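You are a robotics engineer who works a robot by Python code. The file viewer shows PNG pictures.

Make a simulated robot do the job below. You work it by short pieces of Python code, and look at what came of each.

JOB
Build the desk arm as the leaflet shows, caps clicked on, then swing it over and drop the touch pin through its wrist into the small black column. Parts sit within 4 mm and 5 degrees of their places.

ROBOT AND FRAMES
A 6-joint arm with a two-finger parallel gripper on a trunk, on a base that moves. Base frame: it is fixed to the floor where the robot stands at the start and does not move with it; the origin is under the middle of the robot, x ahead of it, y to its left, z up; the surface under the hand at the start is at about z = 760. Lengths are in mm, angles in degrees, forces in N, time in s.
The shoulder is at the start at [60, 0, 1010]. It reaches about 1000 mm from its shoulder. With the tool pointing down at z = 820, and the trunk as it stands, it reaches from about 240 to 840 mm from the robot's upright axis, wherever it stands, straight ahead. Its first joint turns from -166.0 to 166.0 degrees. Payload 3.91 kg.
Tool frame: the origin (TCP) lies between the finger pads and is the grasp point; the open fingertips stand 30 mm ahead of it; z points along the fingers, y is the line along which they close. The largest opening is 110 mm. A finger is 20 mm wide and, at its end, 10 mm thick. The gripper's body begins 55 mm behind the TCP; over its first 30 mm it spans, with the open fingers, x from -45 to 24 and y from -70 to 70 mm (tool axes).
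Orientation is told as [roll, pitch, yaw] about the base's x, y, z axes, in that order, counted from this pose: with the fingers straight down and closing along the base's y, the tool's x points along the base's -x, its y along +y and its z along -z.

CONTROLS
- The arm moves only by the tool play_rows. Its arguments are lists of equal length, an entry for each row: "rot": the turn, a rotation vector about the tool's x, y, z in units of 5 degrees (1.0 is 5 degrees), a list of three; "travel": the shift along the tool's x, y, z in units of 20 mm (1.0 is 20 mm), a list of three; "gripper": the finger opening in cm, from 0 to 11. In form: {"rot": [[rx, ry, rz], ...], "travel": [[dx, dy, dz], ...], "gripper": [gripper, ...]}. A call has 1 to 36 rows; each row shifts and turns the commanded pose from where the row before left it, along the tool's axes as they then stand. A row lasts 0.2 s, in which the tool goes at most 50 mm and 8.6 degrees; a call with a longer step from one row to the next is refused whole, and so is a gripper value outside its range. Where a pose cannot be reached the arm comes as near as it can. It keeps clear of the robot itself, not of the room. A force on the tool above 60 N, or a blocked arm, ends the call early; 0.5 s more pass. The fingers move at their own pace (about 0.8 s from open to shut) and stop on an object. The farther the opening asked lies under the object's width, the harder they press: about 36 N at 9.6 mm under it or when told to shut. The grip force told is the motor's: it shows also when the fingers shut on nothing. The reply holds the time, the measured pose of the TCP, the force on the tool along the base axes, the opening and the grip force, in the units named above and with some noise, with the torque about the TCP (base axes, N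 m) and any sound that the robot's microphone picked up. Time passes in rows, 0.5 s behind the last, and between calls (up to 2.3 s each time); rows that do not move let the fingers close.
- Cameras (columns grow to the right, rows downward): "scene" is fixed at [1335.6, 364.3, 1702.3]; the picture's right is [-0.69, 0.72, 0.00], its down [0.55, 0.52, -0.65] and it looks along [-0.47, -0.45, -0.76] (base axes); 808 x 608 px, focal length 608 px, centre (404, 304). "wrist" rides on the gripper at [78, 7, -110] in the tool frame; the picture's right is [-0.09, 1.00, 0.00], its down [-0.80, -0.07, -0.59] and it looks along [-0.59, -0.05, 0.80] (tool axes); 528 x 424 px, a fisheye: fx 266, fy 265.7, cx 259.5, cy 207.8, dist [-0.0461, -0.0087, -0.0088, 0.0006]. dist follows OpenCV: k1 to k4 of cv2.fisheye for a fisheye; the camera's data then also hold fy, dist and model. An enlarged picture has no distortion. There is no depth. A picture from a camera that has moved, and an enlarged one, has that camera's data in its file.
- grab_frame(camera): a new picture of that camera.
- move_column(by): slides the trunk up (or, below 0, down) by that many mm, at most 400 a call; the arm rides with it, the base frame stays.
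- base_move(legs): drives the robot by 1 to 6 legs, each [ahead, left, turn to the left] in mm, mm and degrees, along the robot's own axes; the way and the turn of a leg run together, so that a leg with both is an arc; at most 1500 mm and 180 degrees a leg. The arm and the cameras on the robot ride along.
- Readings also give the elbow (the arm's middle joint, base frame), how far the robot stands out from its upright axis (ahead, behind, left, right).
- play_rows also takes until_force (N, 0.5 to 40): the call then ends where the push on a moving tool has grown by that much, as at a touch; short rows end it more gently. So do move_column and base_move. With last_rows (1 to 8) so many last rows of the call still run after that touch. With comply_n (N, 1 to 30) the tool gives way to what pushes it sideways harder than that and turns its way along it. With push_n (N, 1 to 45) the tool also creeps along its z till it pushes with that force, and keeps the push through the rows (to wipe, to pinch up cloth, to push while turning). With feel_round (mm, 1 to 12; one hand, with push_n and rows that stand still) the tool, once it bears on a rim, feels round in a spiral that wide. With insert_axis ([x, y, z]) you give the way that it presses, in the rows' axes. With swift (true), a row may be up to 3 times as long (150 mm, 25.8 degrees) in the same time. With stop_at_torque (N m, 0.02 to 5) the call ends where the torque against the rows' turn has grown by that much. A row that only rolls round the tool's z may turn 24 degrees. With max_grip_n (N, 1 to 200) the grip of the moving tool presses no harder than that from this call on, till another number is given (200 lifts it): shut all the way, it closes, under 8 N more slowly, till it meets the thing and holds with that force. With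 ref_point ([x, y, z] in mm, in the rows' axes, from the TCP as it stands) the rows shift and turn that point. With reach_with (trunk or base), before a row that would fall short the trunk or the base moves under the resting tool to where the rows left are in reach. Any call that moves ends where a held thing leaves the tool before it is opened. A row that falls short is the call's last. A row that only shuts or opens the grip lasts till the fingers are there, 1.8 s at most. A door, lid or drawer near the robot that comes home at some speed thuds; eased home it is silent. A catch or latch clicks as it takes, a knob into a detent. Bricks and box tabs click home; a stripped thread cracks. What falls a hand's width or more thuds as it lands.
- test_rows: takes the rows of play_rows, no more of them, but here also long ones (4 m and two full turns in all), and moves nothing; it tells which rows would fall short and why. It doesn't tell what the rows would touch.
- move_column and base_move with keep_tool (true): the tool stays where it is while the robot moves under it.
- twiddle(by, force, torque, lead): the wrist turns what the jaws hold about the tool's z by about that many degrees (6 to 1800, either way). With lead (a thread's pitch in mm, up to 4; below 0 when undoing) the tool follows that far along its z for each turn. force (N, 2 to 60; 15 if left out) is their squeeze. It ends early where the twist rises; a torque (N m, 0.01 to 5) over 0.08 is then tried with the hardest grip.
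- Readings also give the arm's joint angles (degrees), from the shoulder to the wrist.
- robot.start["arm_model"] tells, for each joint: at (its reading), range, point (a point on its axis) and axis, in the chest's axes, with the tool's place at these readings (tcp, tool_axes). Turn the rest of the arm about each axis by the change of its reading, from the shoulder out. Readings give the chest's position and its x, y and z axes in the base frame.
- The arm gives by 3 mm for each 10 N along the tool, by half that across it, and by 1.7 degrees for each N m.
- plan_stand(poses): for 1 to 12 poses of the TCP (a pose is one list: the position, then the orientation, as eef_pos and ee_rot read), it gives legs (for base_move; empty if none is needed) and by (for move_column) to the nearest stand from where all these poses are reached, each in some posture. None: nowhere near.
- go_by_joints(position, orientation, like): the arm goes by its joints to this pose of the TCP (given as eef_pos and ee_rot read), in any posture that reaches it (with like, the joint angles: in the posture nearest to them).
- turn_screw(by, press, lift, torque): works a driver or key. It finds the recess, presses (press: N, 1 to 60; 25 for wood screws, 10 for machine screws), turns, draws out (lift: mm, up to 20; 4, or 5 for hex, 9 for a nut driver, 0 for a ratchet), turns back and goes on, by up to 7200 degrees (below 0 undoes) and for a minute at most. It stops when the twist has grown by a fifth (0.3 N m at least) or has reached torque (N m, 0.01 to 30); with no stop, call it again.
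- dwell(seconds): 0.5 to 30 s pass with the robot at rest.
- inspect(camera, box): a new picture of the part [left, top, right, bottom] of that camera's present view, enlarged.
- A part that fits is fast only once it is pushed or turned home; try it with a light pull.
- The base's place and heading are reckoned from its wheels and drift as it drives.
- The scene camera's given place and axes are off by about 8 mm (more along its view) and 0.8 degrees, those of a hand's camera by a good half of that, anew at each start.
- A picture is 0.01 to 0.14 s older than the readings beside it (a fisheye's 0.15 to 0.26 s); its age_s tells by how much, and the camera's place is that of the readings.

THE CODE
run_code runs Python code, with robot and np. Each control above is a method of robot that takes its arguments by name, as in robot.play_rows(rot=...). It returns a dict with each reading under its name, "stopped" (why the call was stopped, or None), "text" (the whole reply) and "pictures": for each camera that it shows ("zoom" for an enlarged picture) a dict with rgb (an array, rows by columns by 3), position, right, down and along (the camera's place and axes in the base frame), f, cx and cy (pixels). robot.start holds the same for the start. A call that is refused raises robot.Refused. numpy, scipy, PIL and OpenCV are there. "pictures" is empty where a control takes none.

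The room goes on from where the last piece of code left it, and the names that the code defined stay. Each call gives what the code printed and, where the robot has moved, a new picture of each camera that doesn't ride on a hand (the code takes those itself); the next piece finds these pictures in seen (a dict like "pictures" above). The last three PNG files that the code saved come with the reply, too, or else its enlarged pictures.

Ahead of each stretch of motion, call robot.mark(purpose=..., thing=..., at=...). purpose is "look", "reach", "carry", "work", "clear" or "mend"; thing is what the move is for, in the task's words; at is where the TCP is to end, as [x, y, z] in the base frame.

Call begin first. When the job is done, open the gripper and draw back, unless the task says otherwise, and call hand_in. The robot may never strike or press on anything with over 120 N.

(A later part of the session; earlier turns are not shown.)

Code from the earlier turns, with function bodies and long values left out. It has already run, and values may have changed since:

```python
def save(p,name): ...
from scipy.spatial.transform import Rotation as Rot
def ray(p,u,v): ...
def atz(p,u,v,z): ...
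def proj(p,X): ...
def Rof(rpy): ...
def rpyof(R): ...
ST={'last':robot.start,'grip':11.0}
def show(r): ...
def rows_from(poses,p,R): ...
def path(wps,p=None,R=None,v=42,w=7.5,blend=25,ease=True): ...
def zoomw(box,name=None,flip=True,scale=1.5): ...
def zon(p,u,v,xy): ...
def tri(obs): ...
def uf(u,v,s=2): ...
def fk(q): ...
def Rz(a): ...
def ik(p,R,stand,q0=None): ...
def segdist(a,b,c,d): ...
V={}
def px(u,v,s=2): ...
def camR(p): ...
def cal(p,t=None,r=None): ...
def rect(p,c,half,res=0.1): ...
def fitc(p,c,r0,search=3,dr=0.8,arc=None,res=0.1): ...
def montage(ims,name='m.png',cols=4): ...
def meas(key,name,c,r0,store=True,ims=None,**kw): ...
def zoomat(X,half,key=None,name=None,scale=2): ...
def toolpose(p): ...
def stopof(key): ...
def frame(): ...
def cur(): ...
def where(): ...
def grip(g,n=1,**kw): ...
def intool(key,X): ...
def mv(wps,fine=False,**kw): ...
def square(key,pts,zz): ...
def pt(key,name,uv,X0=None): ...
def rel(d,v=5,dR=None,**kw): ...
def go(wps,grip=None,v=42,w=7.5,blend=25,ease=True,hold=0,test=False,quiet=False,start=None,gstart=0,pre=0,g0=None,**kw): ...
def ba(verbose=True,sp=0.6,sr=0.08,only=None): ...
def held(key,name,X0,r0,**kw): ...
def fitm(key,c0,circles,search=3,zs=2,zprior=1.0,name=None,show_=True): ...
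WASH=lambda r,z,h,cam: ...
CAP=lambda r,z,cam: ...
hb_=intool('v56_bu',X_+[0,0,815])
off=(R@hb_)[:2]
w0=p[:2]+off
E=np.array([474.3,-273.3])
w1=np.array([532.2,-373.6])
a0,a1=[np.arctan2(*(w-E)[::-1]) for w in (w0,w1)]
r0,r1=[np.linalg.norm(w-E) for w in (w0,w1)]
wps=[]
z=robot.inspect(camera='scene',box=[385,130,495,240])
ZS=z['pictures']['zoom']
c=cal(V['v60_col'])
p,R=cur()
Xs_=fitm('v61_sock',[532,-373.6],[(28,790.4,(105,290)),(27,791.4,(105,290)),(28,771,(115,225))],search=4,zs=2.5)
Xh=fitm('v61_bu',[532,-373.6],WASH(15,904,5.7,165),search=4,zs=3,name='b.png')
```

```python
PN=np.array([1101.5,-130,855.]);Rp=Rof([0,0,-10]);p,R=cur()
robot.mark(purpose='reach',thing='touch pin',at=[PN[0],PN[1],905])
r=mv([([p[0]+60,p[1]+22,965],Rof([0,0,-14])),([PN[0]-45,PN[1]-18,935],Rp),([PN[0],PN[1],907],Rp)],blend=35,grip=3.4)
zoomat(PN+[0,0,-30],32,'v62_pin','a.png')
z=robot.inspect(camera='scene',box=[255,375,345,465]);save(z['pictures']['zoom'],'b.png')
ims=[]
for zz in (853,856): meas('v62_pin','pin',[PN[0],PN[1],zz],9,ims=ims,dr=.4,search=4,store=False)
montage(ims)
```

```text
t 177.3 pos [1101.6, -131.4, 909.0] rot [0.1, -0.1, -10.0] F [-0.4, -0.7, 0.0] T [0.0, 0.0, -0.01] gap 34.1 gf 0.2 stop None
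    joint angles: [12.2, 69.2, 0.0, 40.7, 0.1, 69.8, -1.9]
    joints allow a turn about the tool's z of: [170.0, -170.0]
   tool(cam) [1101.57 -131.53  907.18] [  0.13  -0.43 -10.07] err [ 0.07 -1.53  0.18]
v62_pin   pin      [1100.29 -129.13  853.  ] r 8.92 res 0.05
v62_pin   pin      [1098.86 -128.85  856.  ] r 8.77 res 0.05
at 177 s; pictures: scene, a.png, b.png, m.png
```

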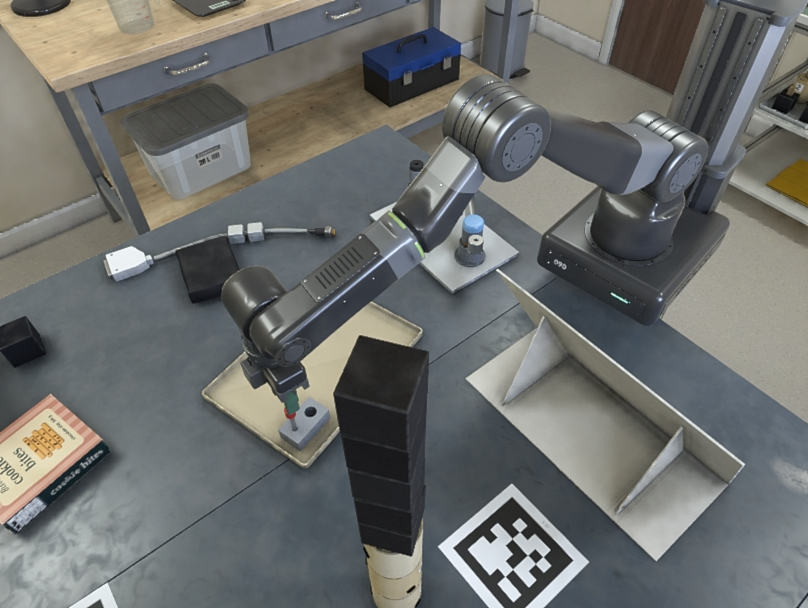

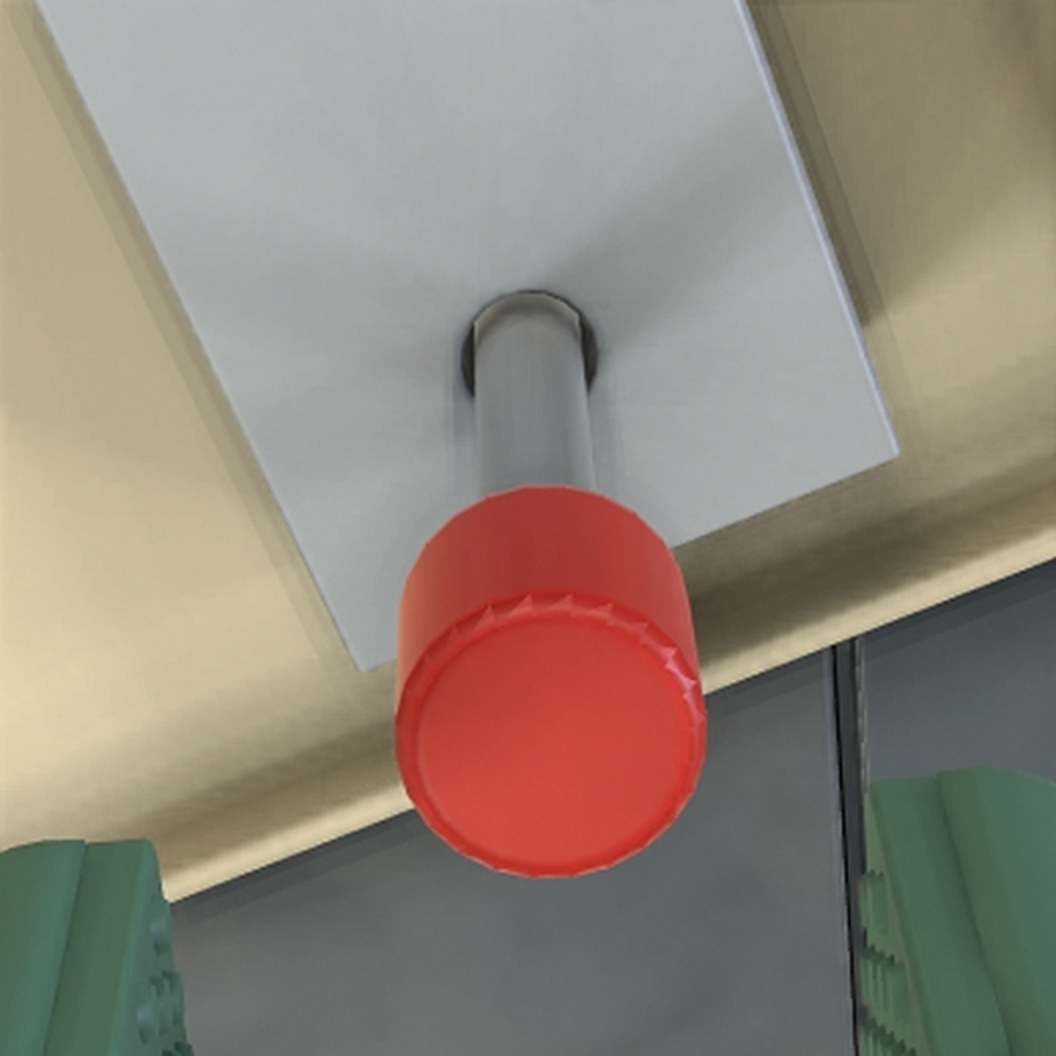

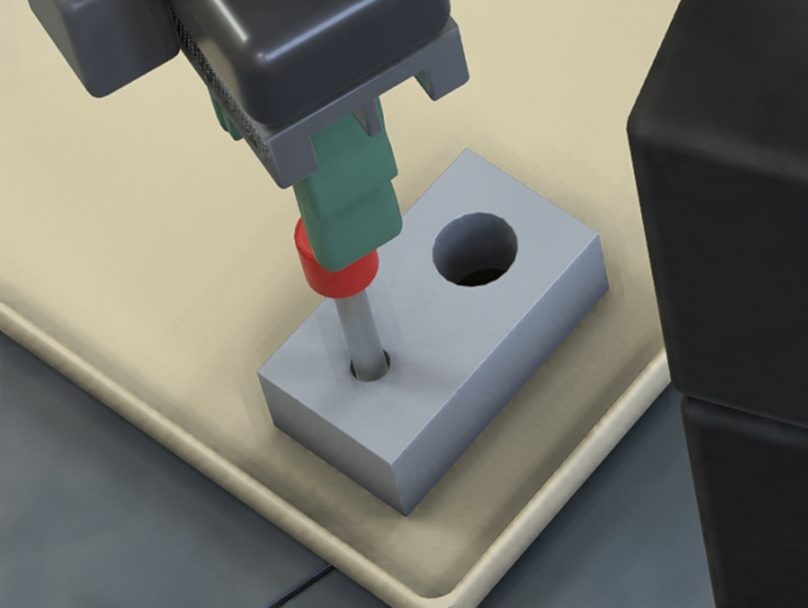

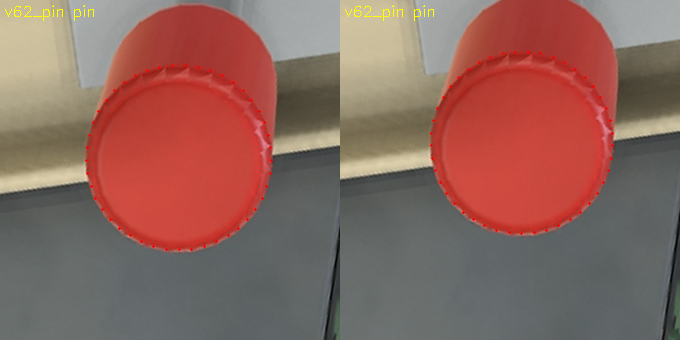

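```python
ims=[]
for zz in (785,788): meas('v62_pin','hole',atz(cal(V['v62_pin']),*px(530,357),zz),5,ims=ims,dr=.4,search=1.5,store=False,arc=(55,285))
for h in (15,17,19): print(h,fitm('v62_pin',[1100.5,-129.2],[(8.95,852.5-h,(110,230))],search=2,zs=0,show_=False))
robot.mark(purpose='reach',thing='touch pin',at=[1100.5,-129.2,868])
r=mv([([1100.5,-129.2,890],Rp),([1100.5,-129.2,867.5],Rp)],fine=True,v=16,grip=2.8)
r=grip(0,n=2);p,R=where()
zoomat(PN+[0,0,-30],36,'v63_pin','a.png')
Xh,rr=meas('v63_pin','pin',[1100.5,-129.2,852.5],8.95,ims=ims,dr=.3,search=3,store=False,arc=[(120,220),(-60,40)]);print(intool('v63_pin',Xh))
for zz in (785,788): meas('v63_pin','hole',[1100.5,-129.2,zz],5,ims=ims,dr=.4,search=3,store=False,arc=(55,285))
montage(ims)
```

```text
v62_pin   hole     [1101.7  -129.48  785.  ] r 5.15 res 0.05
v62_pin   hole     [1100.67 -129.27  788.  ] r 5.08 res 0.04
15 [1100.45 -129.15    0.  ]
17 [1101.2 -129.3    0. ]
19 [1101.9  -129.45    0.  ]
t 178.5 pos [1100.2, -129.3, 866.4] rot [-0.3, 0.3, -10.0] F [-0.1, 0.4, 0.3] T [0.01, 0.01, 0.01] gap 28.1 gf 0.0 stop None
    joint angles: [11.9, 72.4, 0.0, 41.1, -0.3, 66.7, -1.4]
    joints allow a turn about the tool's z of: [170.0, -170.0]
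   tool(cam) [1100.3  -127.93  866.23] [ -0.27   0.22 -10.04] err [-0.2   1.27 -1.27]
t 179.5 pos [1100.4, -129.2, 866.4] rot [-0.2, 0.4, -10.1] F [0.2, -0.6, -0.2] T [-0.03, 0.01, 0.0] gap 16.7 gf 36.3 stop None
    mean force: [0.17, 0.2, 0.2]
    joint angles: [11.9, 72.4, 0.0, 40.9, -0.3, 66.9, -1.4]
    joints allow a turn about the tool's z of: [170.0, -170.0]
   tool(cam) [1100.58 -127.86  866.23] [ -0.25   0.29 -10.04]
v63_pin   pin      [1102.69 -128.36  852.5 ] r 8.58 res 0.05
[-2.23 -0.06 13.72]
v63_pin   hole     [1103.37 -129.65  785.  ] r 5.19 res 0.06
v63_pin   hole     [1102.12 -129.34  788.  ] r 5.11 res 0.05
at 180 s; pictures: scene, a.png, m.png
```

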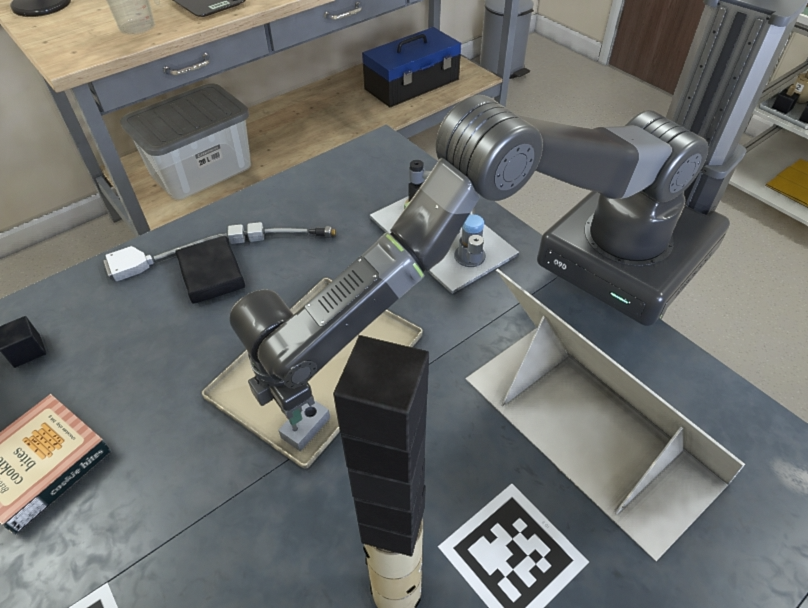

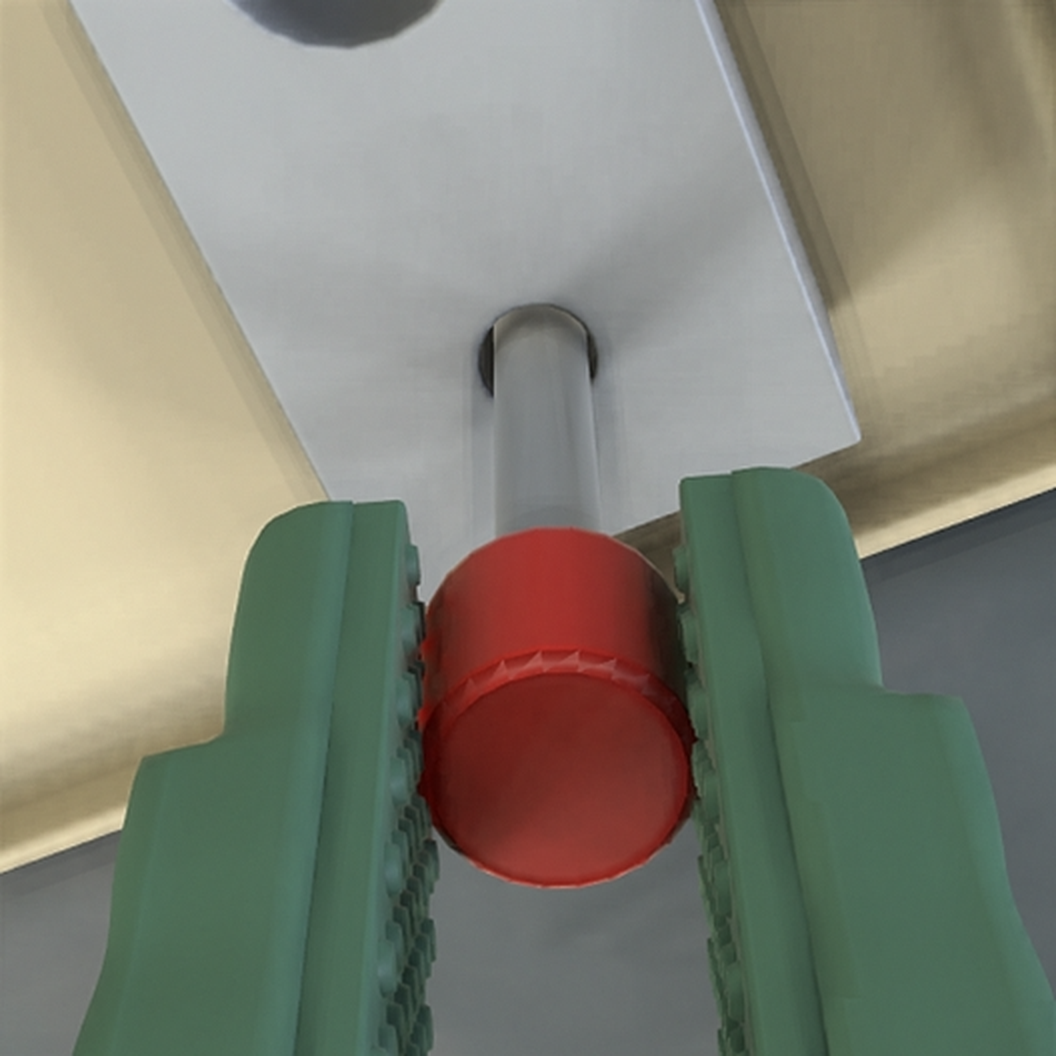

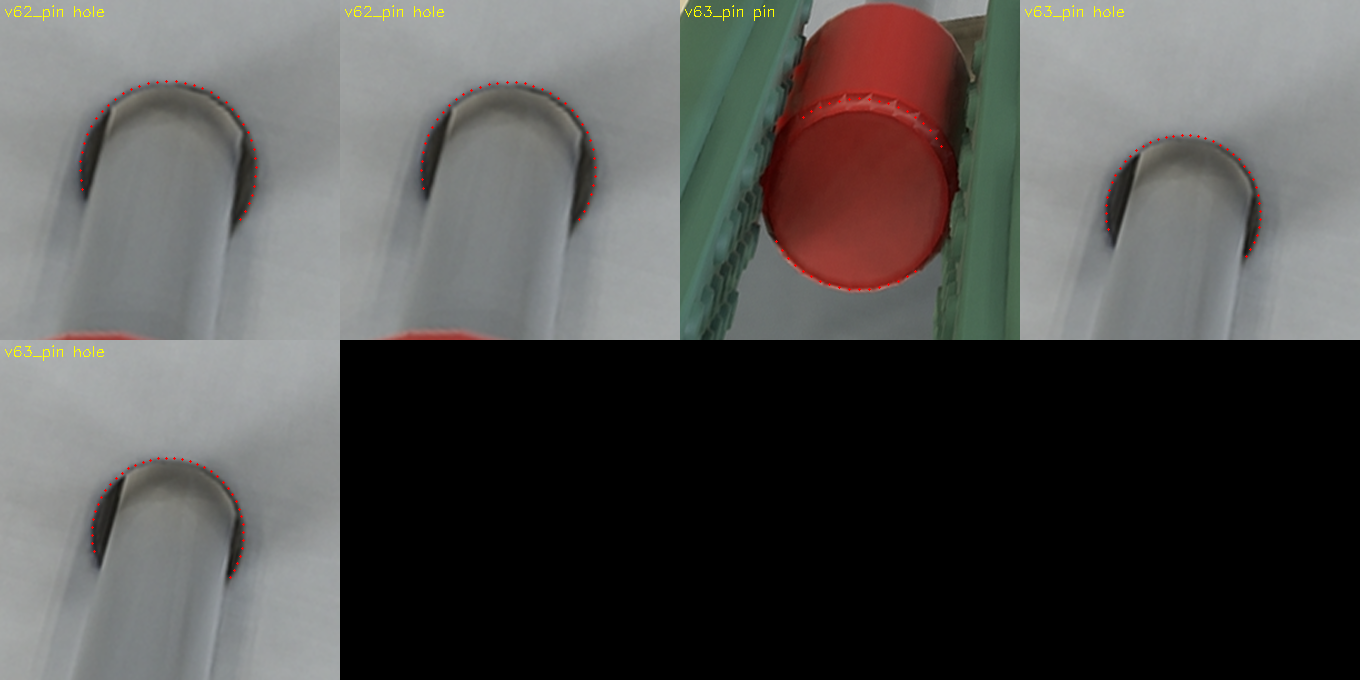

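```python
print(where())
print(ST.keys())
```

```text
   tool(cam) [1100.58 -127.86  866.23] [ -0.25   0.29 -10.04]
(array([1100.58, -127.86,  866.23]), array([[-0.98,  0.17, -0.01],
       [ 0.17,  0.98, -0.  ],
       [ 0.01, -0.  , -1.  ]]))
dict_keys(['last', 'grip', 'W', 'Wt', 'cmd'])
at 180 s; pictures: none, as the robot has not moved
```

```python
W=robot.grab_frame(camera='wrist')['pictures']['wrist']; save(W,'a.png')
S=robot.grab_frame(camera='scene')['pictures']['scene']; save(S,'b.png')
print(ST['last']['text'])
Rp=Rof([0,0,-10])
p,R=cur()
wps=[(p+[0,0,45],R),(np.array([1080,-150,1000.]),R),(np.array([900,-230,1045.]),Rp),(np.array([620,-345,1045.]),Rp),(np.array([534.5,-373.4,1020.]),Rp)]
r=mv(wps,test=True)
print(r if isinstance(r,str) else (r['text'] if r else None))
```

```text
time_s: 179.5
eef_pos: [1100.4, -129.2, 866.4]
ee_rot: [-0.2, 0.4, -10.1]
ft_force: [0.2, -0.6, -0.2]
mean force: [0.17, 0.2, 0.2]
wrist_torque: [-0.03, 0.01, 0.0]
finger_gap: 16.7
grip_force: 36.3
joint angles: [11.9, 72.4, 0.0, 40.9, -0.3, 66.9, -1.4]
elbow: [809.2, -0.2, 1265.2]
joints allow a turn about the tool's z of: [170.0, -170.0]
trunk travel left (down, up): [-500.0, 40.0]
robot x, y, heading: [360.8, 76.8, 0.3]
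stands out: [800.0, 280.0, 280.0, 280.0]
chest position: [364.5, 76.6, 1085.3]
chest axes: [[1.0, 0.0065, -0.0021], [-0.0065, 1.0, 0.0007], [0.0021, -0.0006, 1.0]]
19 every row is in reach
every row is in reach
at 180 s; pictures: scene, a.png, b.png
```

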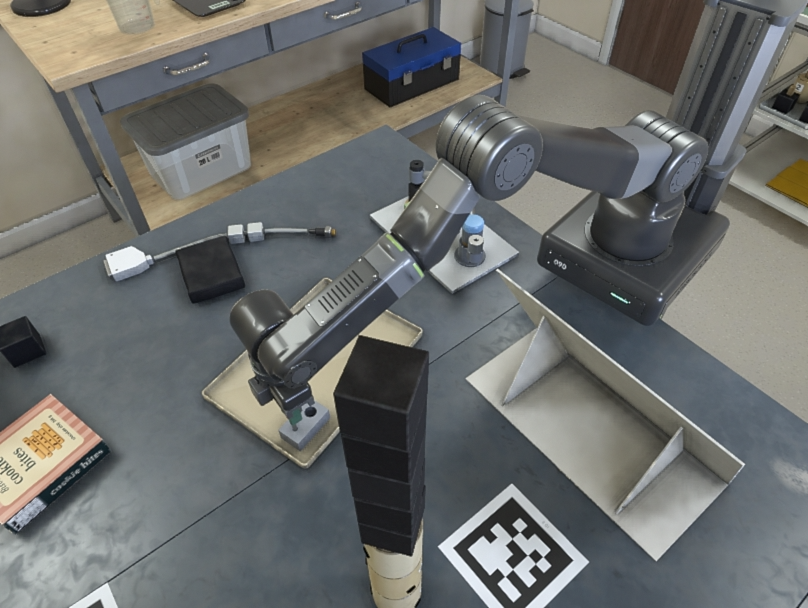

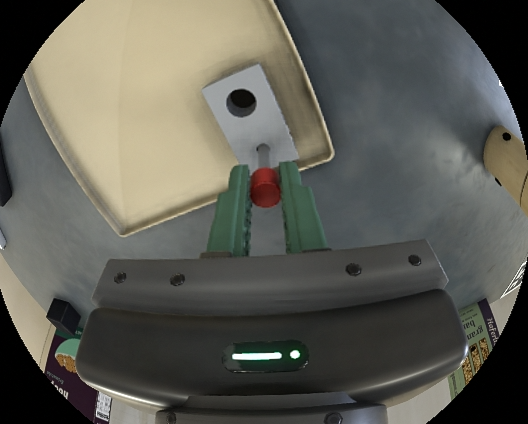

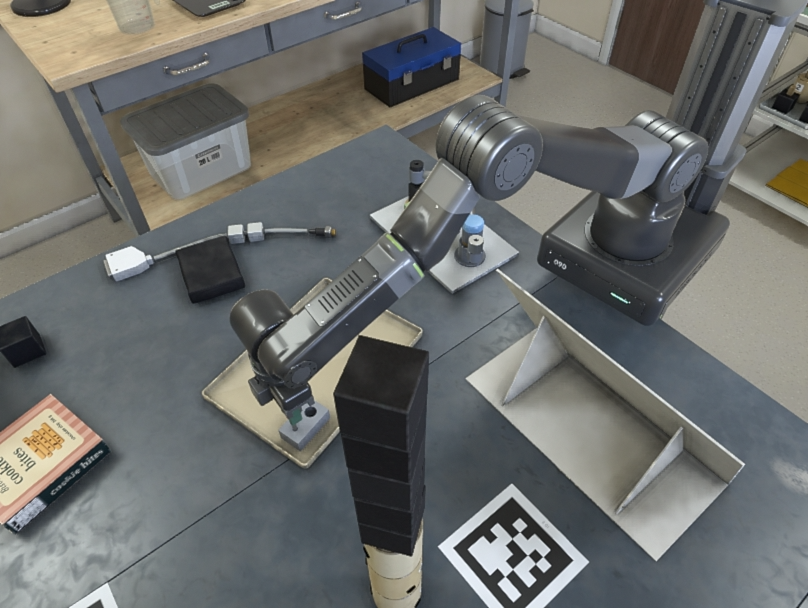

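```python
robot.mark(purpose='carry',thing='touch pin',at=[533,-373,936])
p,R=cur()
poses=[(p+[0,0,d],R) for d in (3,8,15,24,36,50,62)]
rot,tr=rows_from(poses,p,R)
r=robot.play_rows(rot=rot,travel=tr,gripper=[0]*len(rot)); ST['last']=r; ST['cmd']=None; show(r)
p,R=where()
zoomat(p+R@[-2,0,70],60,'v64_pin','a.png')
```

```text
t 181.4 pos [1099.7, -127.7, 929.4] rot [-0.2, 0.4, -10.1] F [-0.2, 0.2, 0.0] T [-0.02, 0.03, 0.0] gap 16.7 gf 36.2 stop None
    joint angles: [11.9, 67.6, 0.0, 40.5, -0.3, 72.2, -1.4]
    joints allow a turn about the tool's z of: [170.0, -170.0]
   tool(cam) [1100.51 -127.7   929.97] [ -0.25   0.34 -10.  ]
at 181 s; pictures: scene, a.png
```

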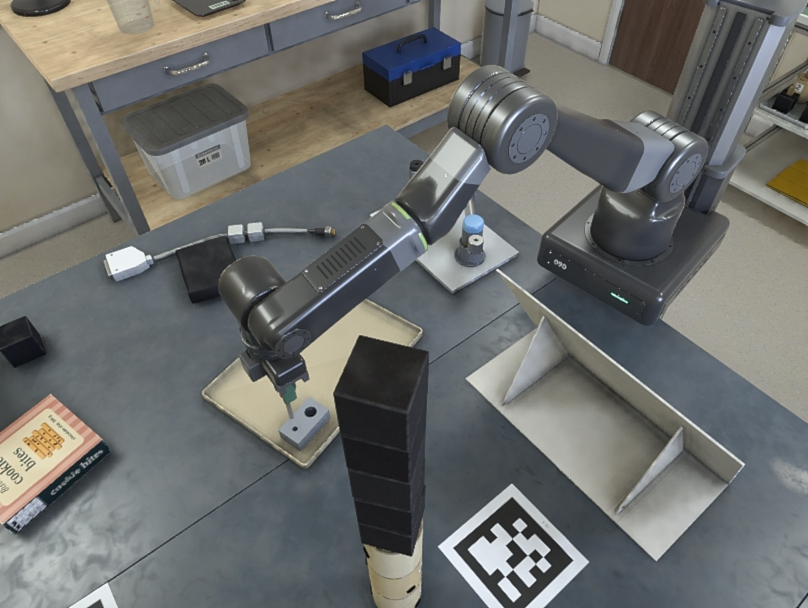

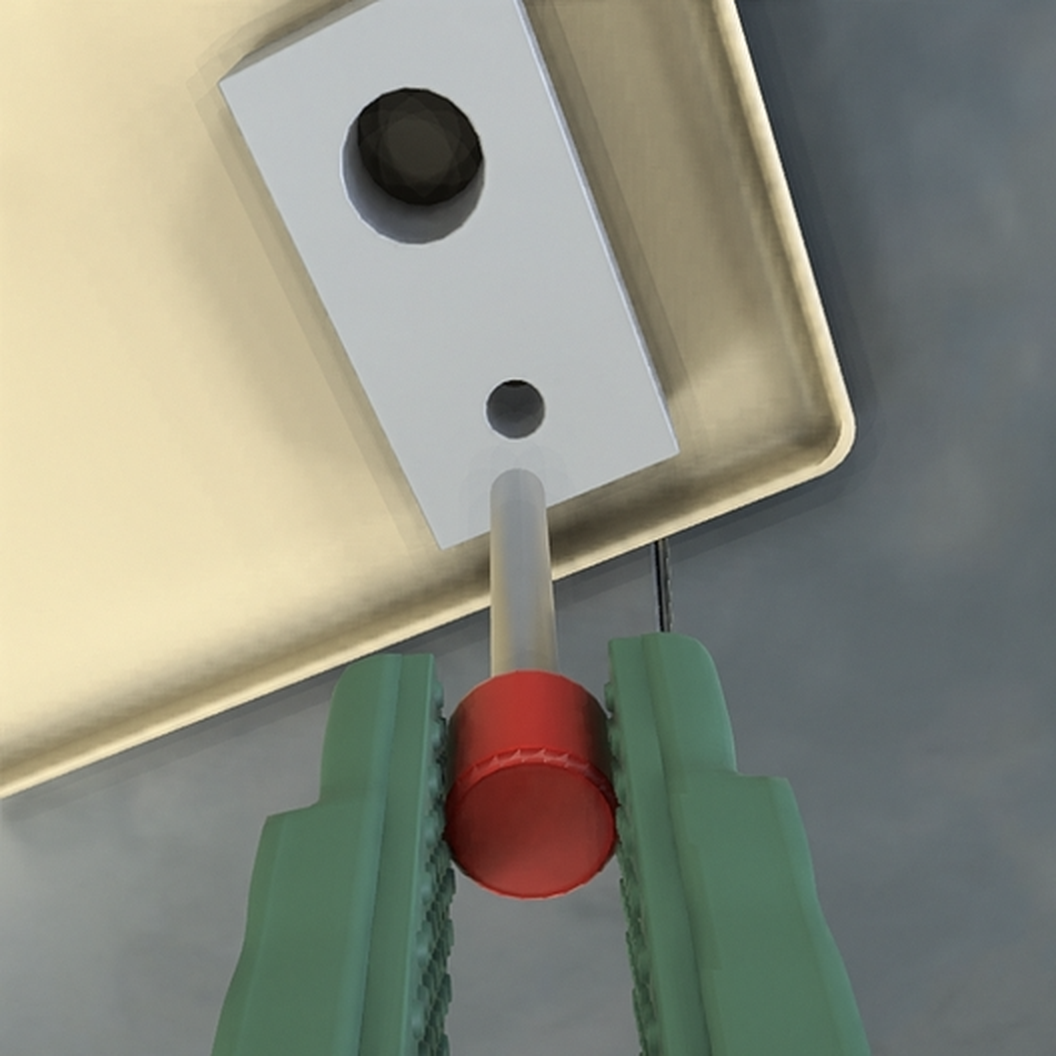

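```python
p,R=cur()
zoomat(p+R@[-2,0,100],14,'v64_tip','a.png')
print([k for k in V if k.startswith('v6')])
Z=robot.inspect(camera='scene',box=[255,365,335,445])['pictures']['zoom']; V['v64_s']=Z; save(Z,'b.png')
print(Z['rgb'].shape, Z['f'])
```

```text
['v6_col', 'v6_bw', 'v6_wr', 'v6_sw', 'v6_hub', 'v6_epin', 'v6_ehub', 'v6_fe', 'v6_bcap', 'v6_scap', 'v60_col', 'v60_sock', 'v61_col', 'v61_sock', 'v61_bu', 'v62_pin', 'v63_pin', 'v64_pin', 'v64_tip']
(608, 808, 3) 4621.7
at 181 s; pictures: a.png, b.png
```

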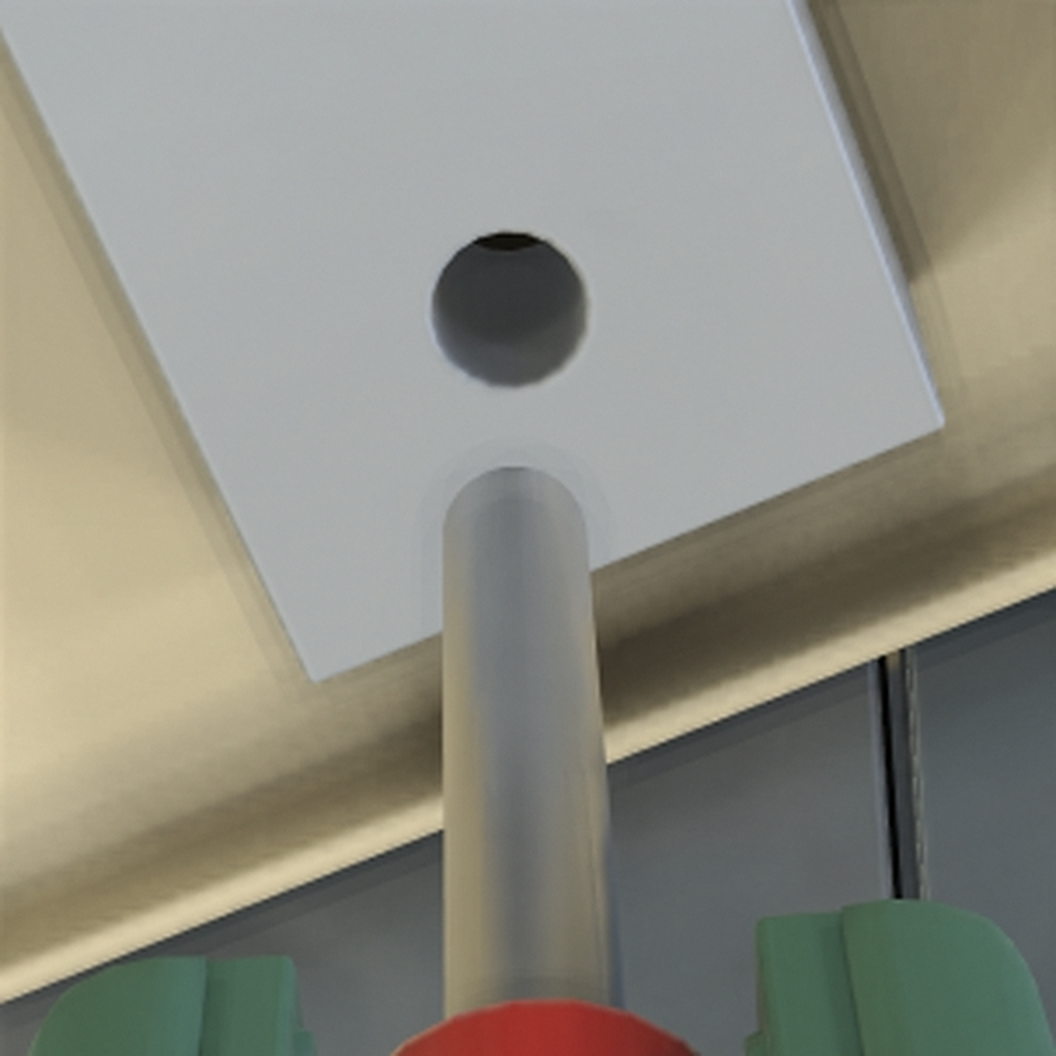

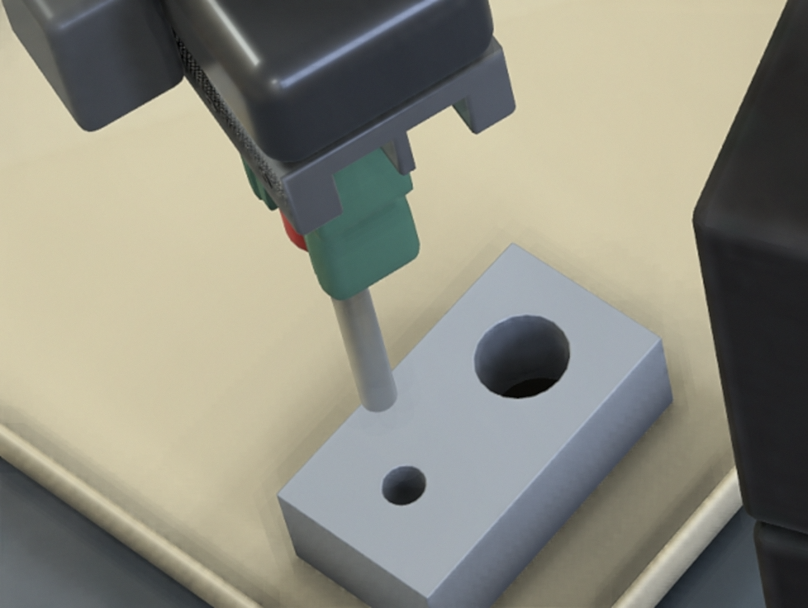

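```python
Wp=cal(V['v64_tip']); Sp=dict(V['v64_s'])
hole=atz(Wp,*px(510,309),788); print('hole',hole, intool('v64_tip',hole))
# shift the scene camera so that it agrees on the hole
hs=atz(Sp,404,485.5,788); print('hole scene',hs)
Sp['position']=np.array(Sp['position'])+hole-hs
def tri(rs):
    A=np.zeros((3,3));b=np.zeros(3)
    for o,d in rs:
        d=d/np.linalg.norm(d);M=np.eye(3)-np.outer(d,d);A+=M;b+=M@o
    X=np.linalg.solve(A,b)
    return X,[np.linalg.norm(np.cross(X-o,d/np.linalg.norm(d))) for o,d in rs]
for wv,sv in (((514,533),(378.5,396)),((514,536),(378,393))):
    X,res=tri([ray(Wp,*px(*wv)),ray(Sp,*sv)]); print(X,res,'tool',intool('v64_tip',X))
# width
for z in (X[2],):
    a=atz(Wp,*px(443,536),z);b=atz(Wp,*px(586,532),z);print('dia',np.linalg.norm(a-b))
a=atz(Wp,*px(432,309),788);b=atz(Wp,*px(589,309),788);print('hole dia',np.linalg.norm(a-b))
p,R=toolpose(V['v64_tip'])
ims=[]
Xh,rh=meas('v64_pin','head',p+R@[-2,0,13.7],8.3,store=False,ims=ims,dr=1.2,search=2); print(intool('v64_pin',Xh))
montage(ims)
```

```text
hole [1101.46 -129.13  788.  ] [ -2.02  -0.63 141.97]
hole scene [1092.97 -122.32  788.  ]
[1101.66 -129.11  826.95] [np.float64(0.07234045820733628), np.float64(0.07234045820750566)] tool [ -1.98  -0.75 103.01]
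[1101.51 -129.12  827.97] [np.float64(0.15001780261693756), np.float64(0.15001780261702038)] tool [ -1.83  -0.79 102.  ]
dia 7.9563165886668665
hole dia 10.03043004819461
v64_pin   head     [1102.55 -128.21  916.26] r 8.65 res 0.10
[-2.18 -0.09 13.7 ]
at 181 s; pictures: m.png
```

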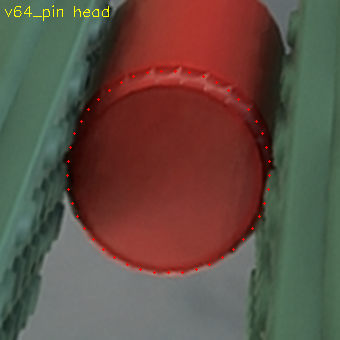

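```python
TIP=np.array([-2.0,-0.75,103.0]); HEAD=np.array([-2.1,-0.07,13.7])
dt=(TIP-HEAD)/np.linalg.norm(TIP-HEAD)
want=np.array([-0.008,0.005,-1.]);want/=np.linalg.norm(want)
R0=Rof([0,0,-14]); a=R0@dt; ax=np.cross(a,want); Rg=Rot.from_rotvec(ax/np.linalg.norm(ax)*np.arcsin(np.linalg.norm(ax))).as_matrix()@R0
print(rpyof(Rg))
B=np.array([532.6,-373.4,904.8])
ph=B-want*14-Rg@TIP; print(ph)
robot.mark(purpose='carry',thing='touch pin',at=[float(x) for x in (B-Rg@np.array([-2.05,-0.2,27]))])
p,R=cur()
wps=[(np.array([1075,-150,985.]),R),(np.array([880,-240,1045.]),Rg),(np.array([575,-358,1048.]),Rg),(ph,Rg)]
mv(wps,test=True,blend=45)
r=mv(wps,blend=45,v=40)
p,R=cur()
zoomat(B,45,'v65_bu','a.png')
Z=robot.inspect(camera='scene',box=[360,95,480,215])['pictures']['zoom']; V['v65_s']=Z; save(Z,'b.png')
```

```text
[ 0.69  0.29 -0.  ]
[ 531.48 -373.51 1021.81]
18 every row is in reach
t 186.3 pos [531.5, -376.1, 1019.6] rot [0.4, 0.4, -14.0] F [-0.2, 0.2, -0.4] T [0.01, 0.01, -0.04] gap 16.7 gf 36.4 stop None
    joint angles: [68.6, 33.4, 0.0, 91.3, -0.1, 55.8, -54.1]
    joints allow a turn about the tool's z of: [220.0, -110.0]
   tool(cam) [ 532.46 -375.31 1019.78] [ 0.46  0.17 -0.1 ] err [ 0.98 -1.81 -2.04]
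at 186 s; pictures: scene, a.png, b.png
```

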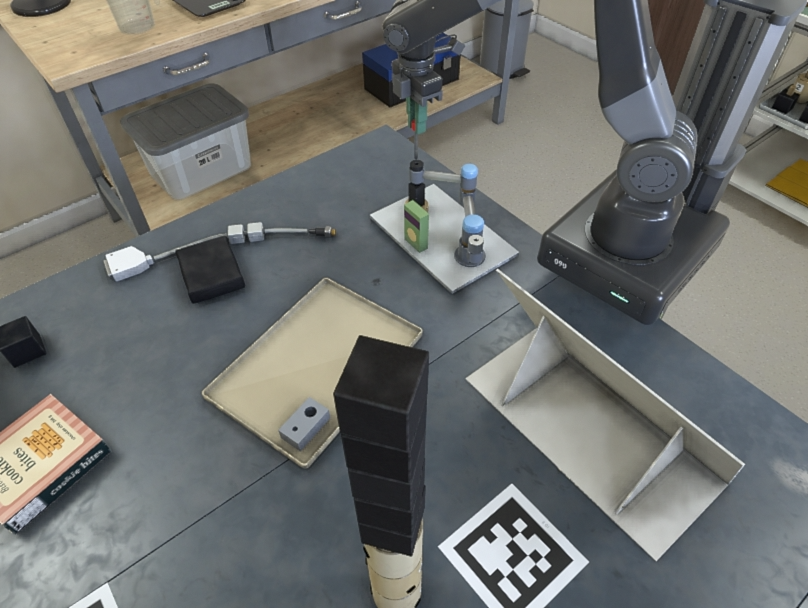

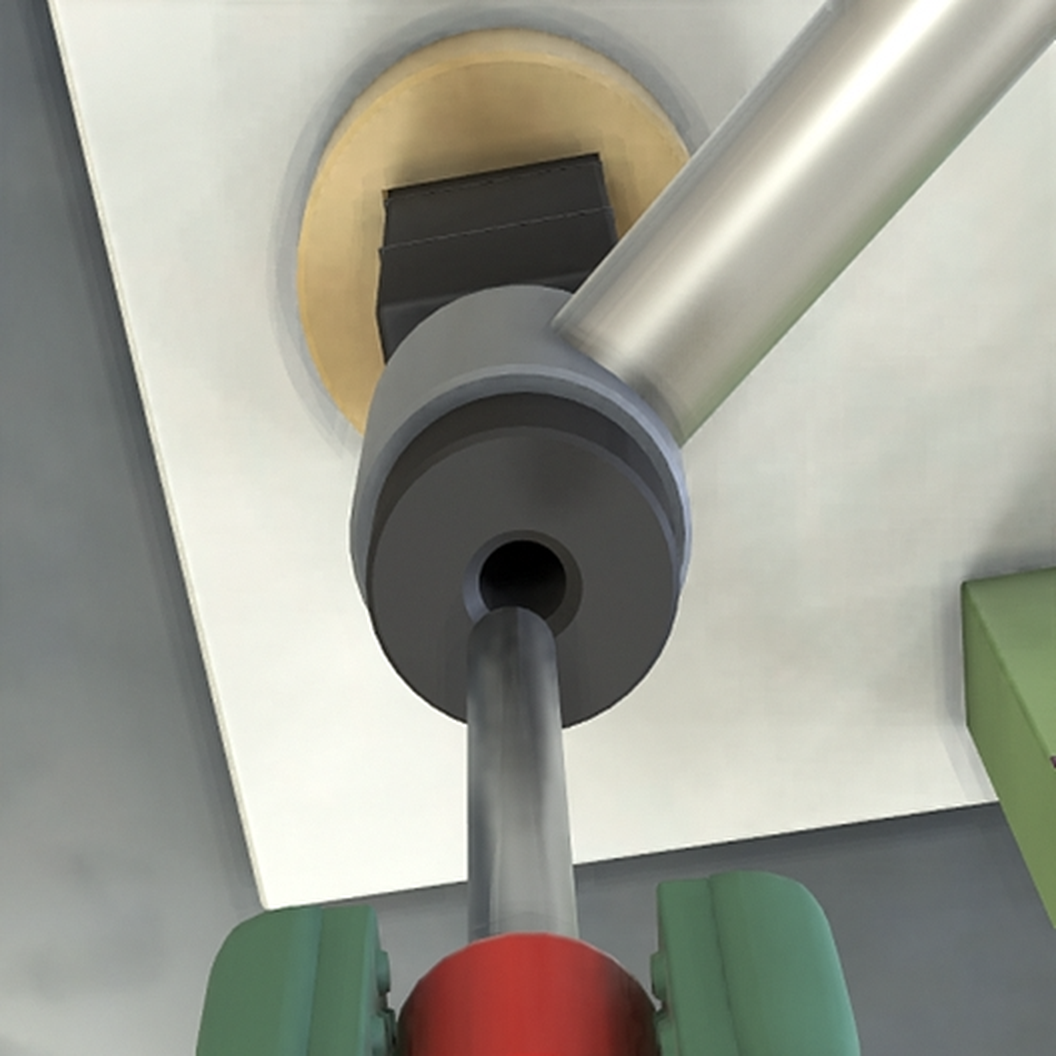

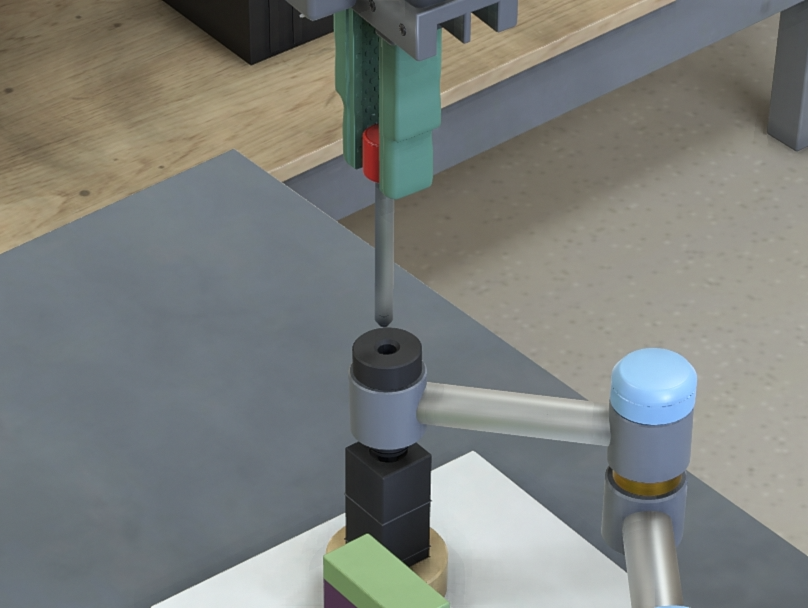

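```python
R0=np.diag([-1.,1,-1]); p,R=where()
zoomat(B,16,'v65_b2','a.png')
Z=robot.inspect(camera='scene',box=[400,145,436,181])['pictures']['zoom']; V['v65_s2']=Z; save(Z,'b.png')
ims=[]
Xb,rb=meas('v65_b2','chamf',B,5.7,store=False,ims=ims,dr=0.4,search=2.5,arc=(30,300))
Xo,ro=meas('v65_b2','outer',B,15,store=False,ims=ims,dr=0.6,search=2.5,arc=(10,325))
montage(ims)
print('tip pred',p+R@TIP, proj(cal(V['v65_b2']),p+R@TIP)*2+.5)
```

```text
   tool(cam) [ 532.46 -375.31 1019.78] [  0.4    0.28 -14.1 ]
v65_b2    chamf    [ 533.93 -374.24  904.8 ] r 5.41 res 0.17
v65_b2    outer    [ 532.93 -373.79  904.8 ] r 14.89 res 0.05
tip pred [ 533.91 -375.7   916.76] [512.25 649.45]
at 186 s; pictures: a.png, b.png, m.png
```

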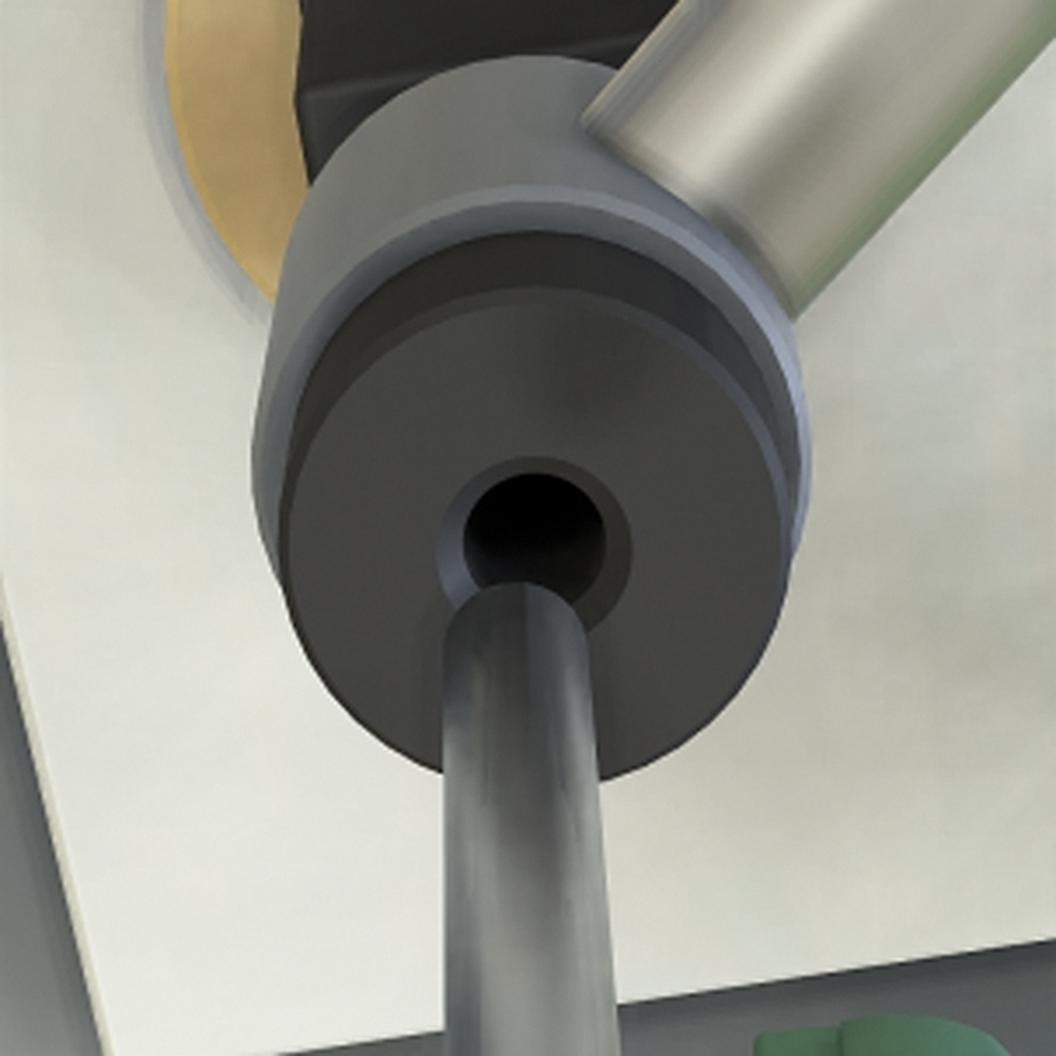

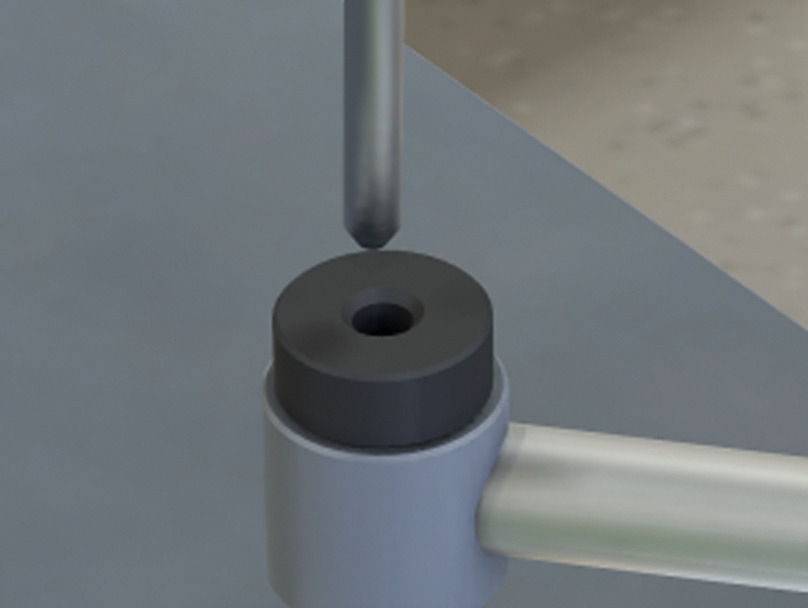

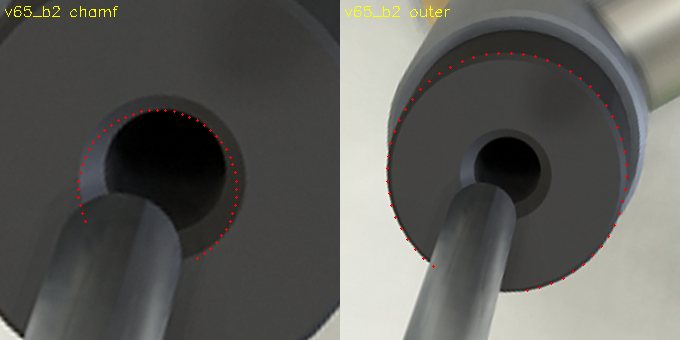

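```python
Wp=cal(V['v65_b2']); Sp=dict(V['v65_s2'])
mouth=atz(Wp,*px(535,548),904.8); print('mouth',mouth)
print('fitm',fitm('v65_b2',mouth[:2],WASH(15,904,5.7,166),search=1.2,zs=2))
hs=atz(Sp,383.5,311.5,904.8); Sp['position']=np.array(Sp['position'])+mouth-hs
X,res=tri([ray(Wp,*px(516,649)),ray(Sp,372,223)]); print('tip',X,res,'tool',intool('v65_b2',X))
print('offset',mouth-X)
# pin lean as seen by the scene camera
a=ray(Sp,374.5,0);b=ray(Sp,372,223)
n=np.cross(a[1],b[1]);n/=np.linalg.norm(n);print('plane normal',n,'lean deg',np.degrees(np.arcsin(n[2])))
print('pin dir',R@dt)
```

```text
mouth [ 532.9  -373.77  904.8 ]
v65_b2 -2.0:0.866(533.8,-374.1) -1.5:0.910(533.7,-374.1) -1.0:0.949(533.5,-374.0) -0.5:0.976(533.4,-374.0) +0.0:0.988(533.2,-373.9) +0.5:0.988(533.0,-373.9) +1.0:0.984(532.9,-373.9) +1.5:0.992(532.8,-373.9) +2.0:1.000(532.7,-373.8)
fitm [ 533.2  -373.92    0.  ]
tip [ 533.43 -375.46  918.5 ] [np.float64(0.17716817901663667), np.float64(0.17716817901666065)] tool [ -1.47  -0.62 101.27]
offset [ -0.53   1.69 -13.7 ]
plane normal [ 0.68 -0.74 -0.01] lean deg -0.3167737340710713
pin dir [-0.01  0.   -1.  ]
at 186 s; pictures: none, as the robot has not moved
```

```python
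p,R=cur()
d1=np.array([-0.7,1.8,-6.5])
r=mv([(p+d1,R),(p+d1+want*26,R)],fine=True,v=4.5,blend=2,hold=2,until_force=8)
print(r['text'])
p,R=cur()
zoomat(B,40,'v66_bu','a.png')
Z=robot.inspect(camera='scene',box=[385,130,465,210])['pictures']['zoom']; V['v66_s']=Z; save(Z,'b.png')
```

```text
t 189.0 pos [530.6, -371.9, 988.1] rot [0.4, 0.2, -14.1] F [0.2, -0.4, -0.5] T [0.01, 0.02, 0.0] gap 16.7 gf 35.7 stop None
    mean force: [0.09, -0.08, -0.55]
    joint angles: [68.6, 36.1, 0.0, 93.5, -0.1, 50.9, -54.0]
    joints allow a turn about the tool's z of: [220.0, -110.0]
   tool(cam) [ 530.95 -371.96  988.38] [  0.4    0.28 -14.13] err [-0.6   1.42  1.1 ]
time_s: 189.0
eef_pos: [530.6, -371.9, 988.1]
ee_rot: [0.4, 0.2, -14.1]
ft_force: [0.2, -0.4, -0.5]
mean force: [0.09, -0.08, -0.55]
wrist_torque: [0.01, 0.02, 0.0]
finger_gap: 16.7
grip_force: 35.7
joint angles: [68.6, 36.1, 0.0, 93.5, -0.1, 50.9, -54.0]
elbow: [498.9, -118.9, 1463.1]
joints allow a turn about the tool's z of: [220.0, -110.0]
trunk travel left (down, up): [-500.0, 40.0]
robot x, y, heading: [360.8, 76.8, 0.3]
stands out: [280.0, 280.0, 280.0, 512.0]
chest position: [362.5, 76.3, 1085.1]
chest axes: [[1.0, 0.0065, 0.0], [-0.0065, 1.0, 0.0016], [0.0, -0.0016, 1.0]]
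at 189 s; pictures: scene, a.png, b.png
```

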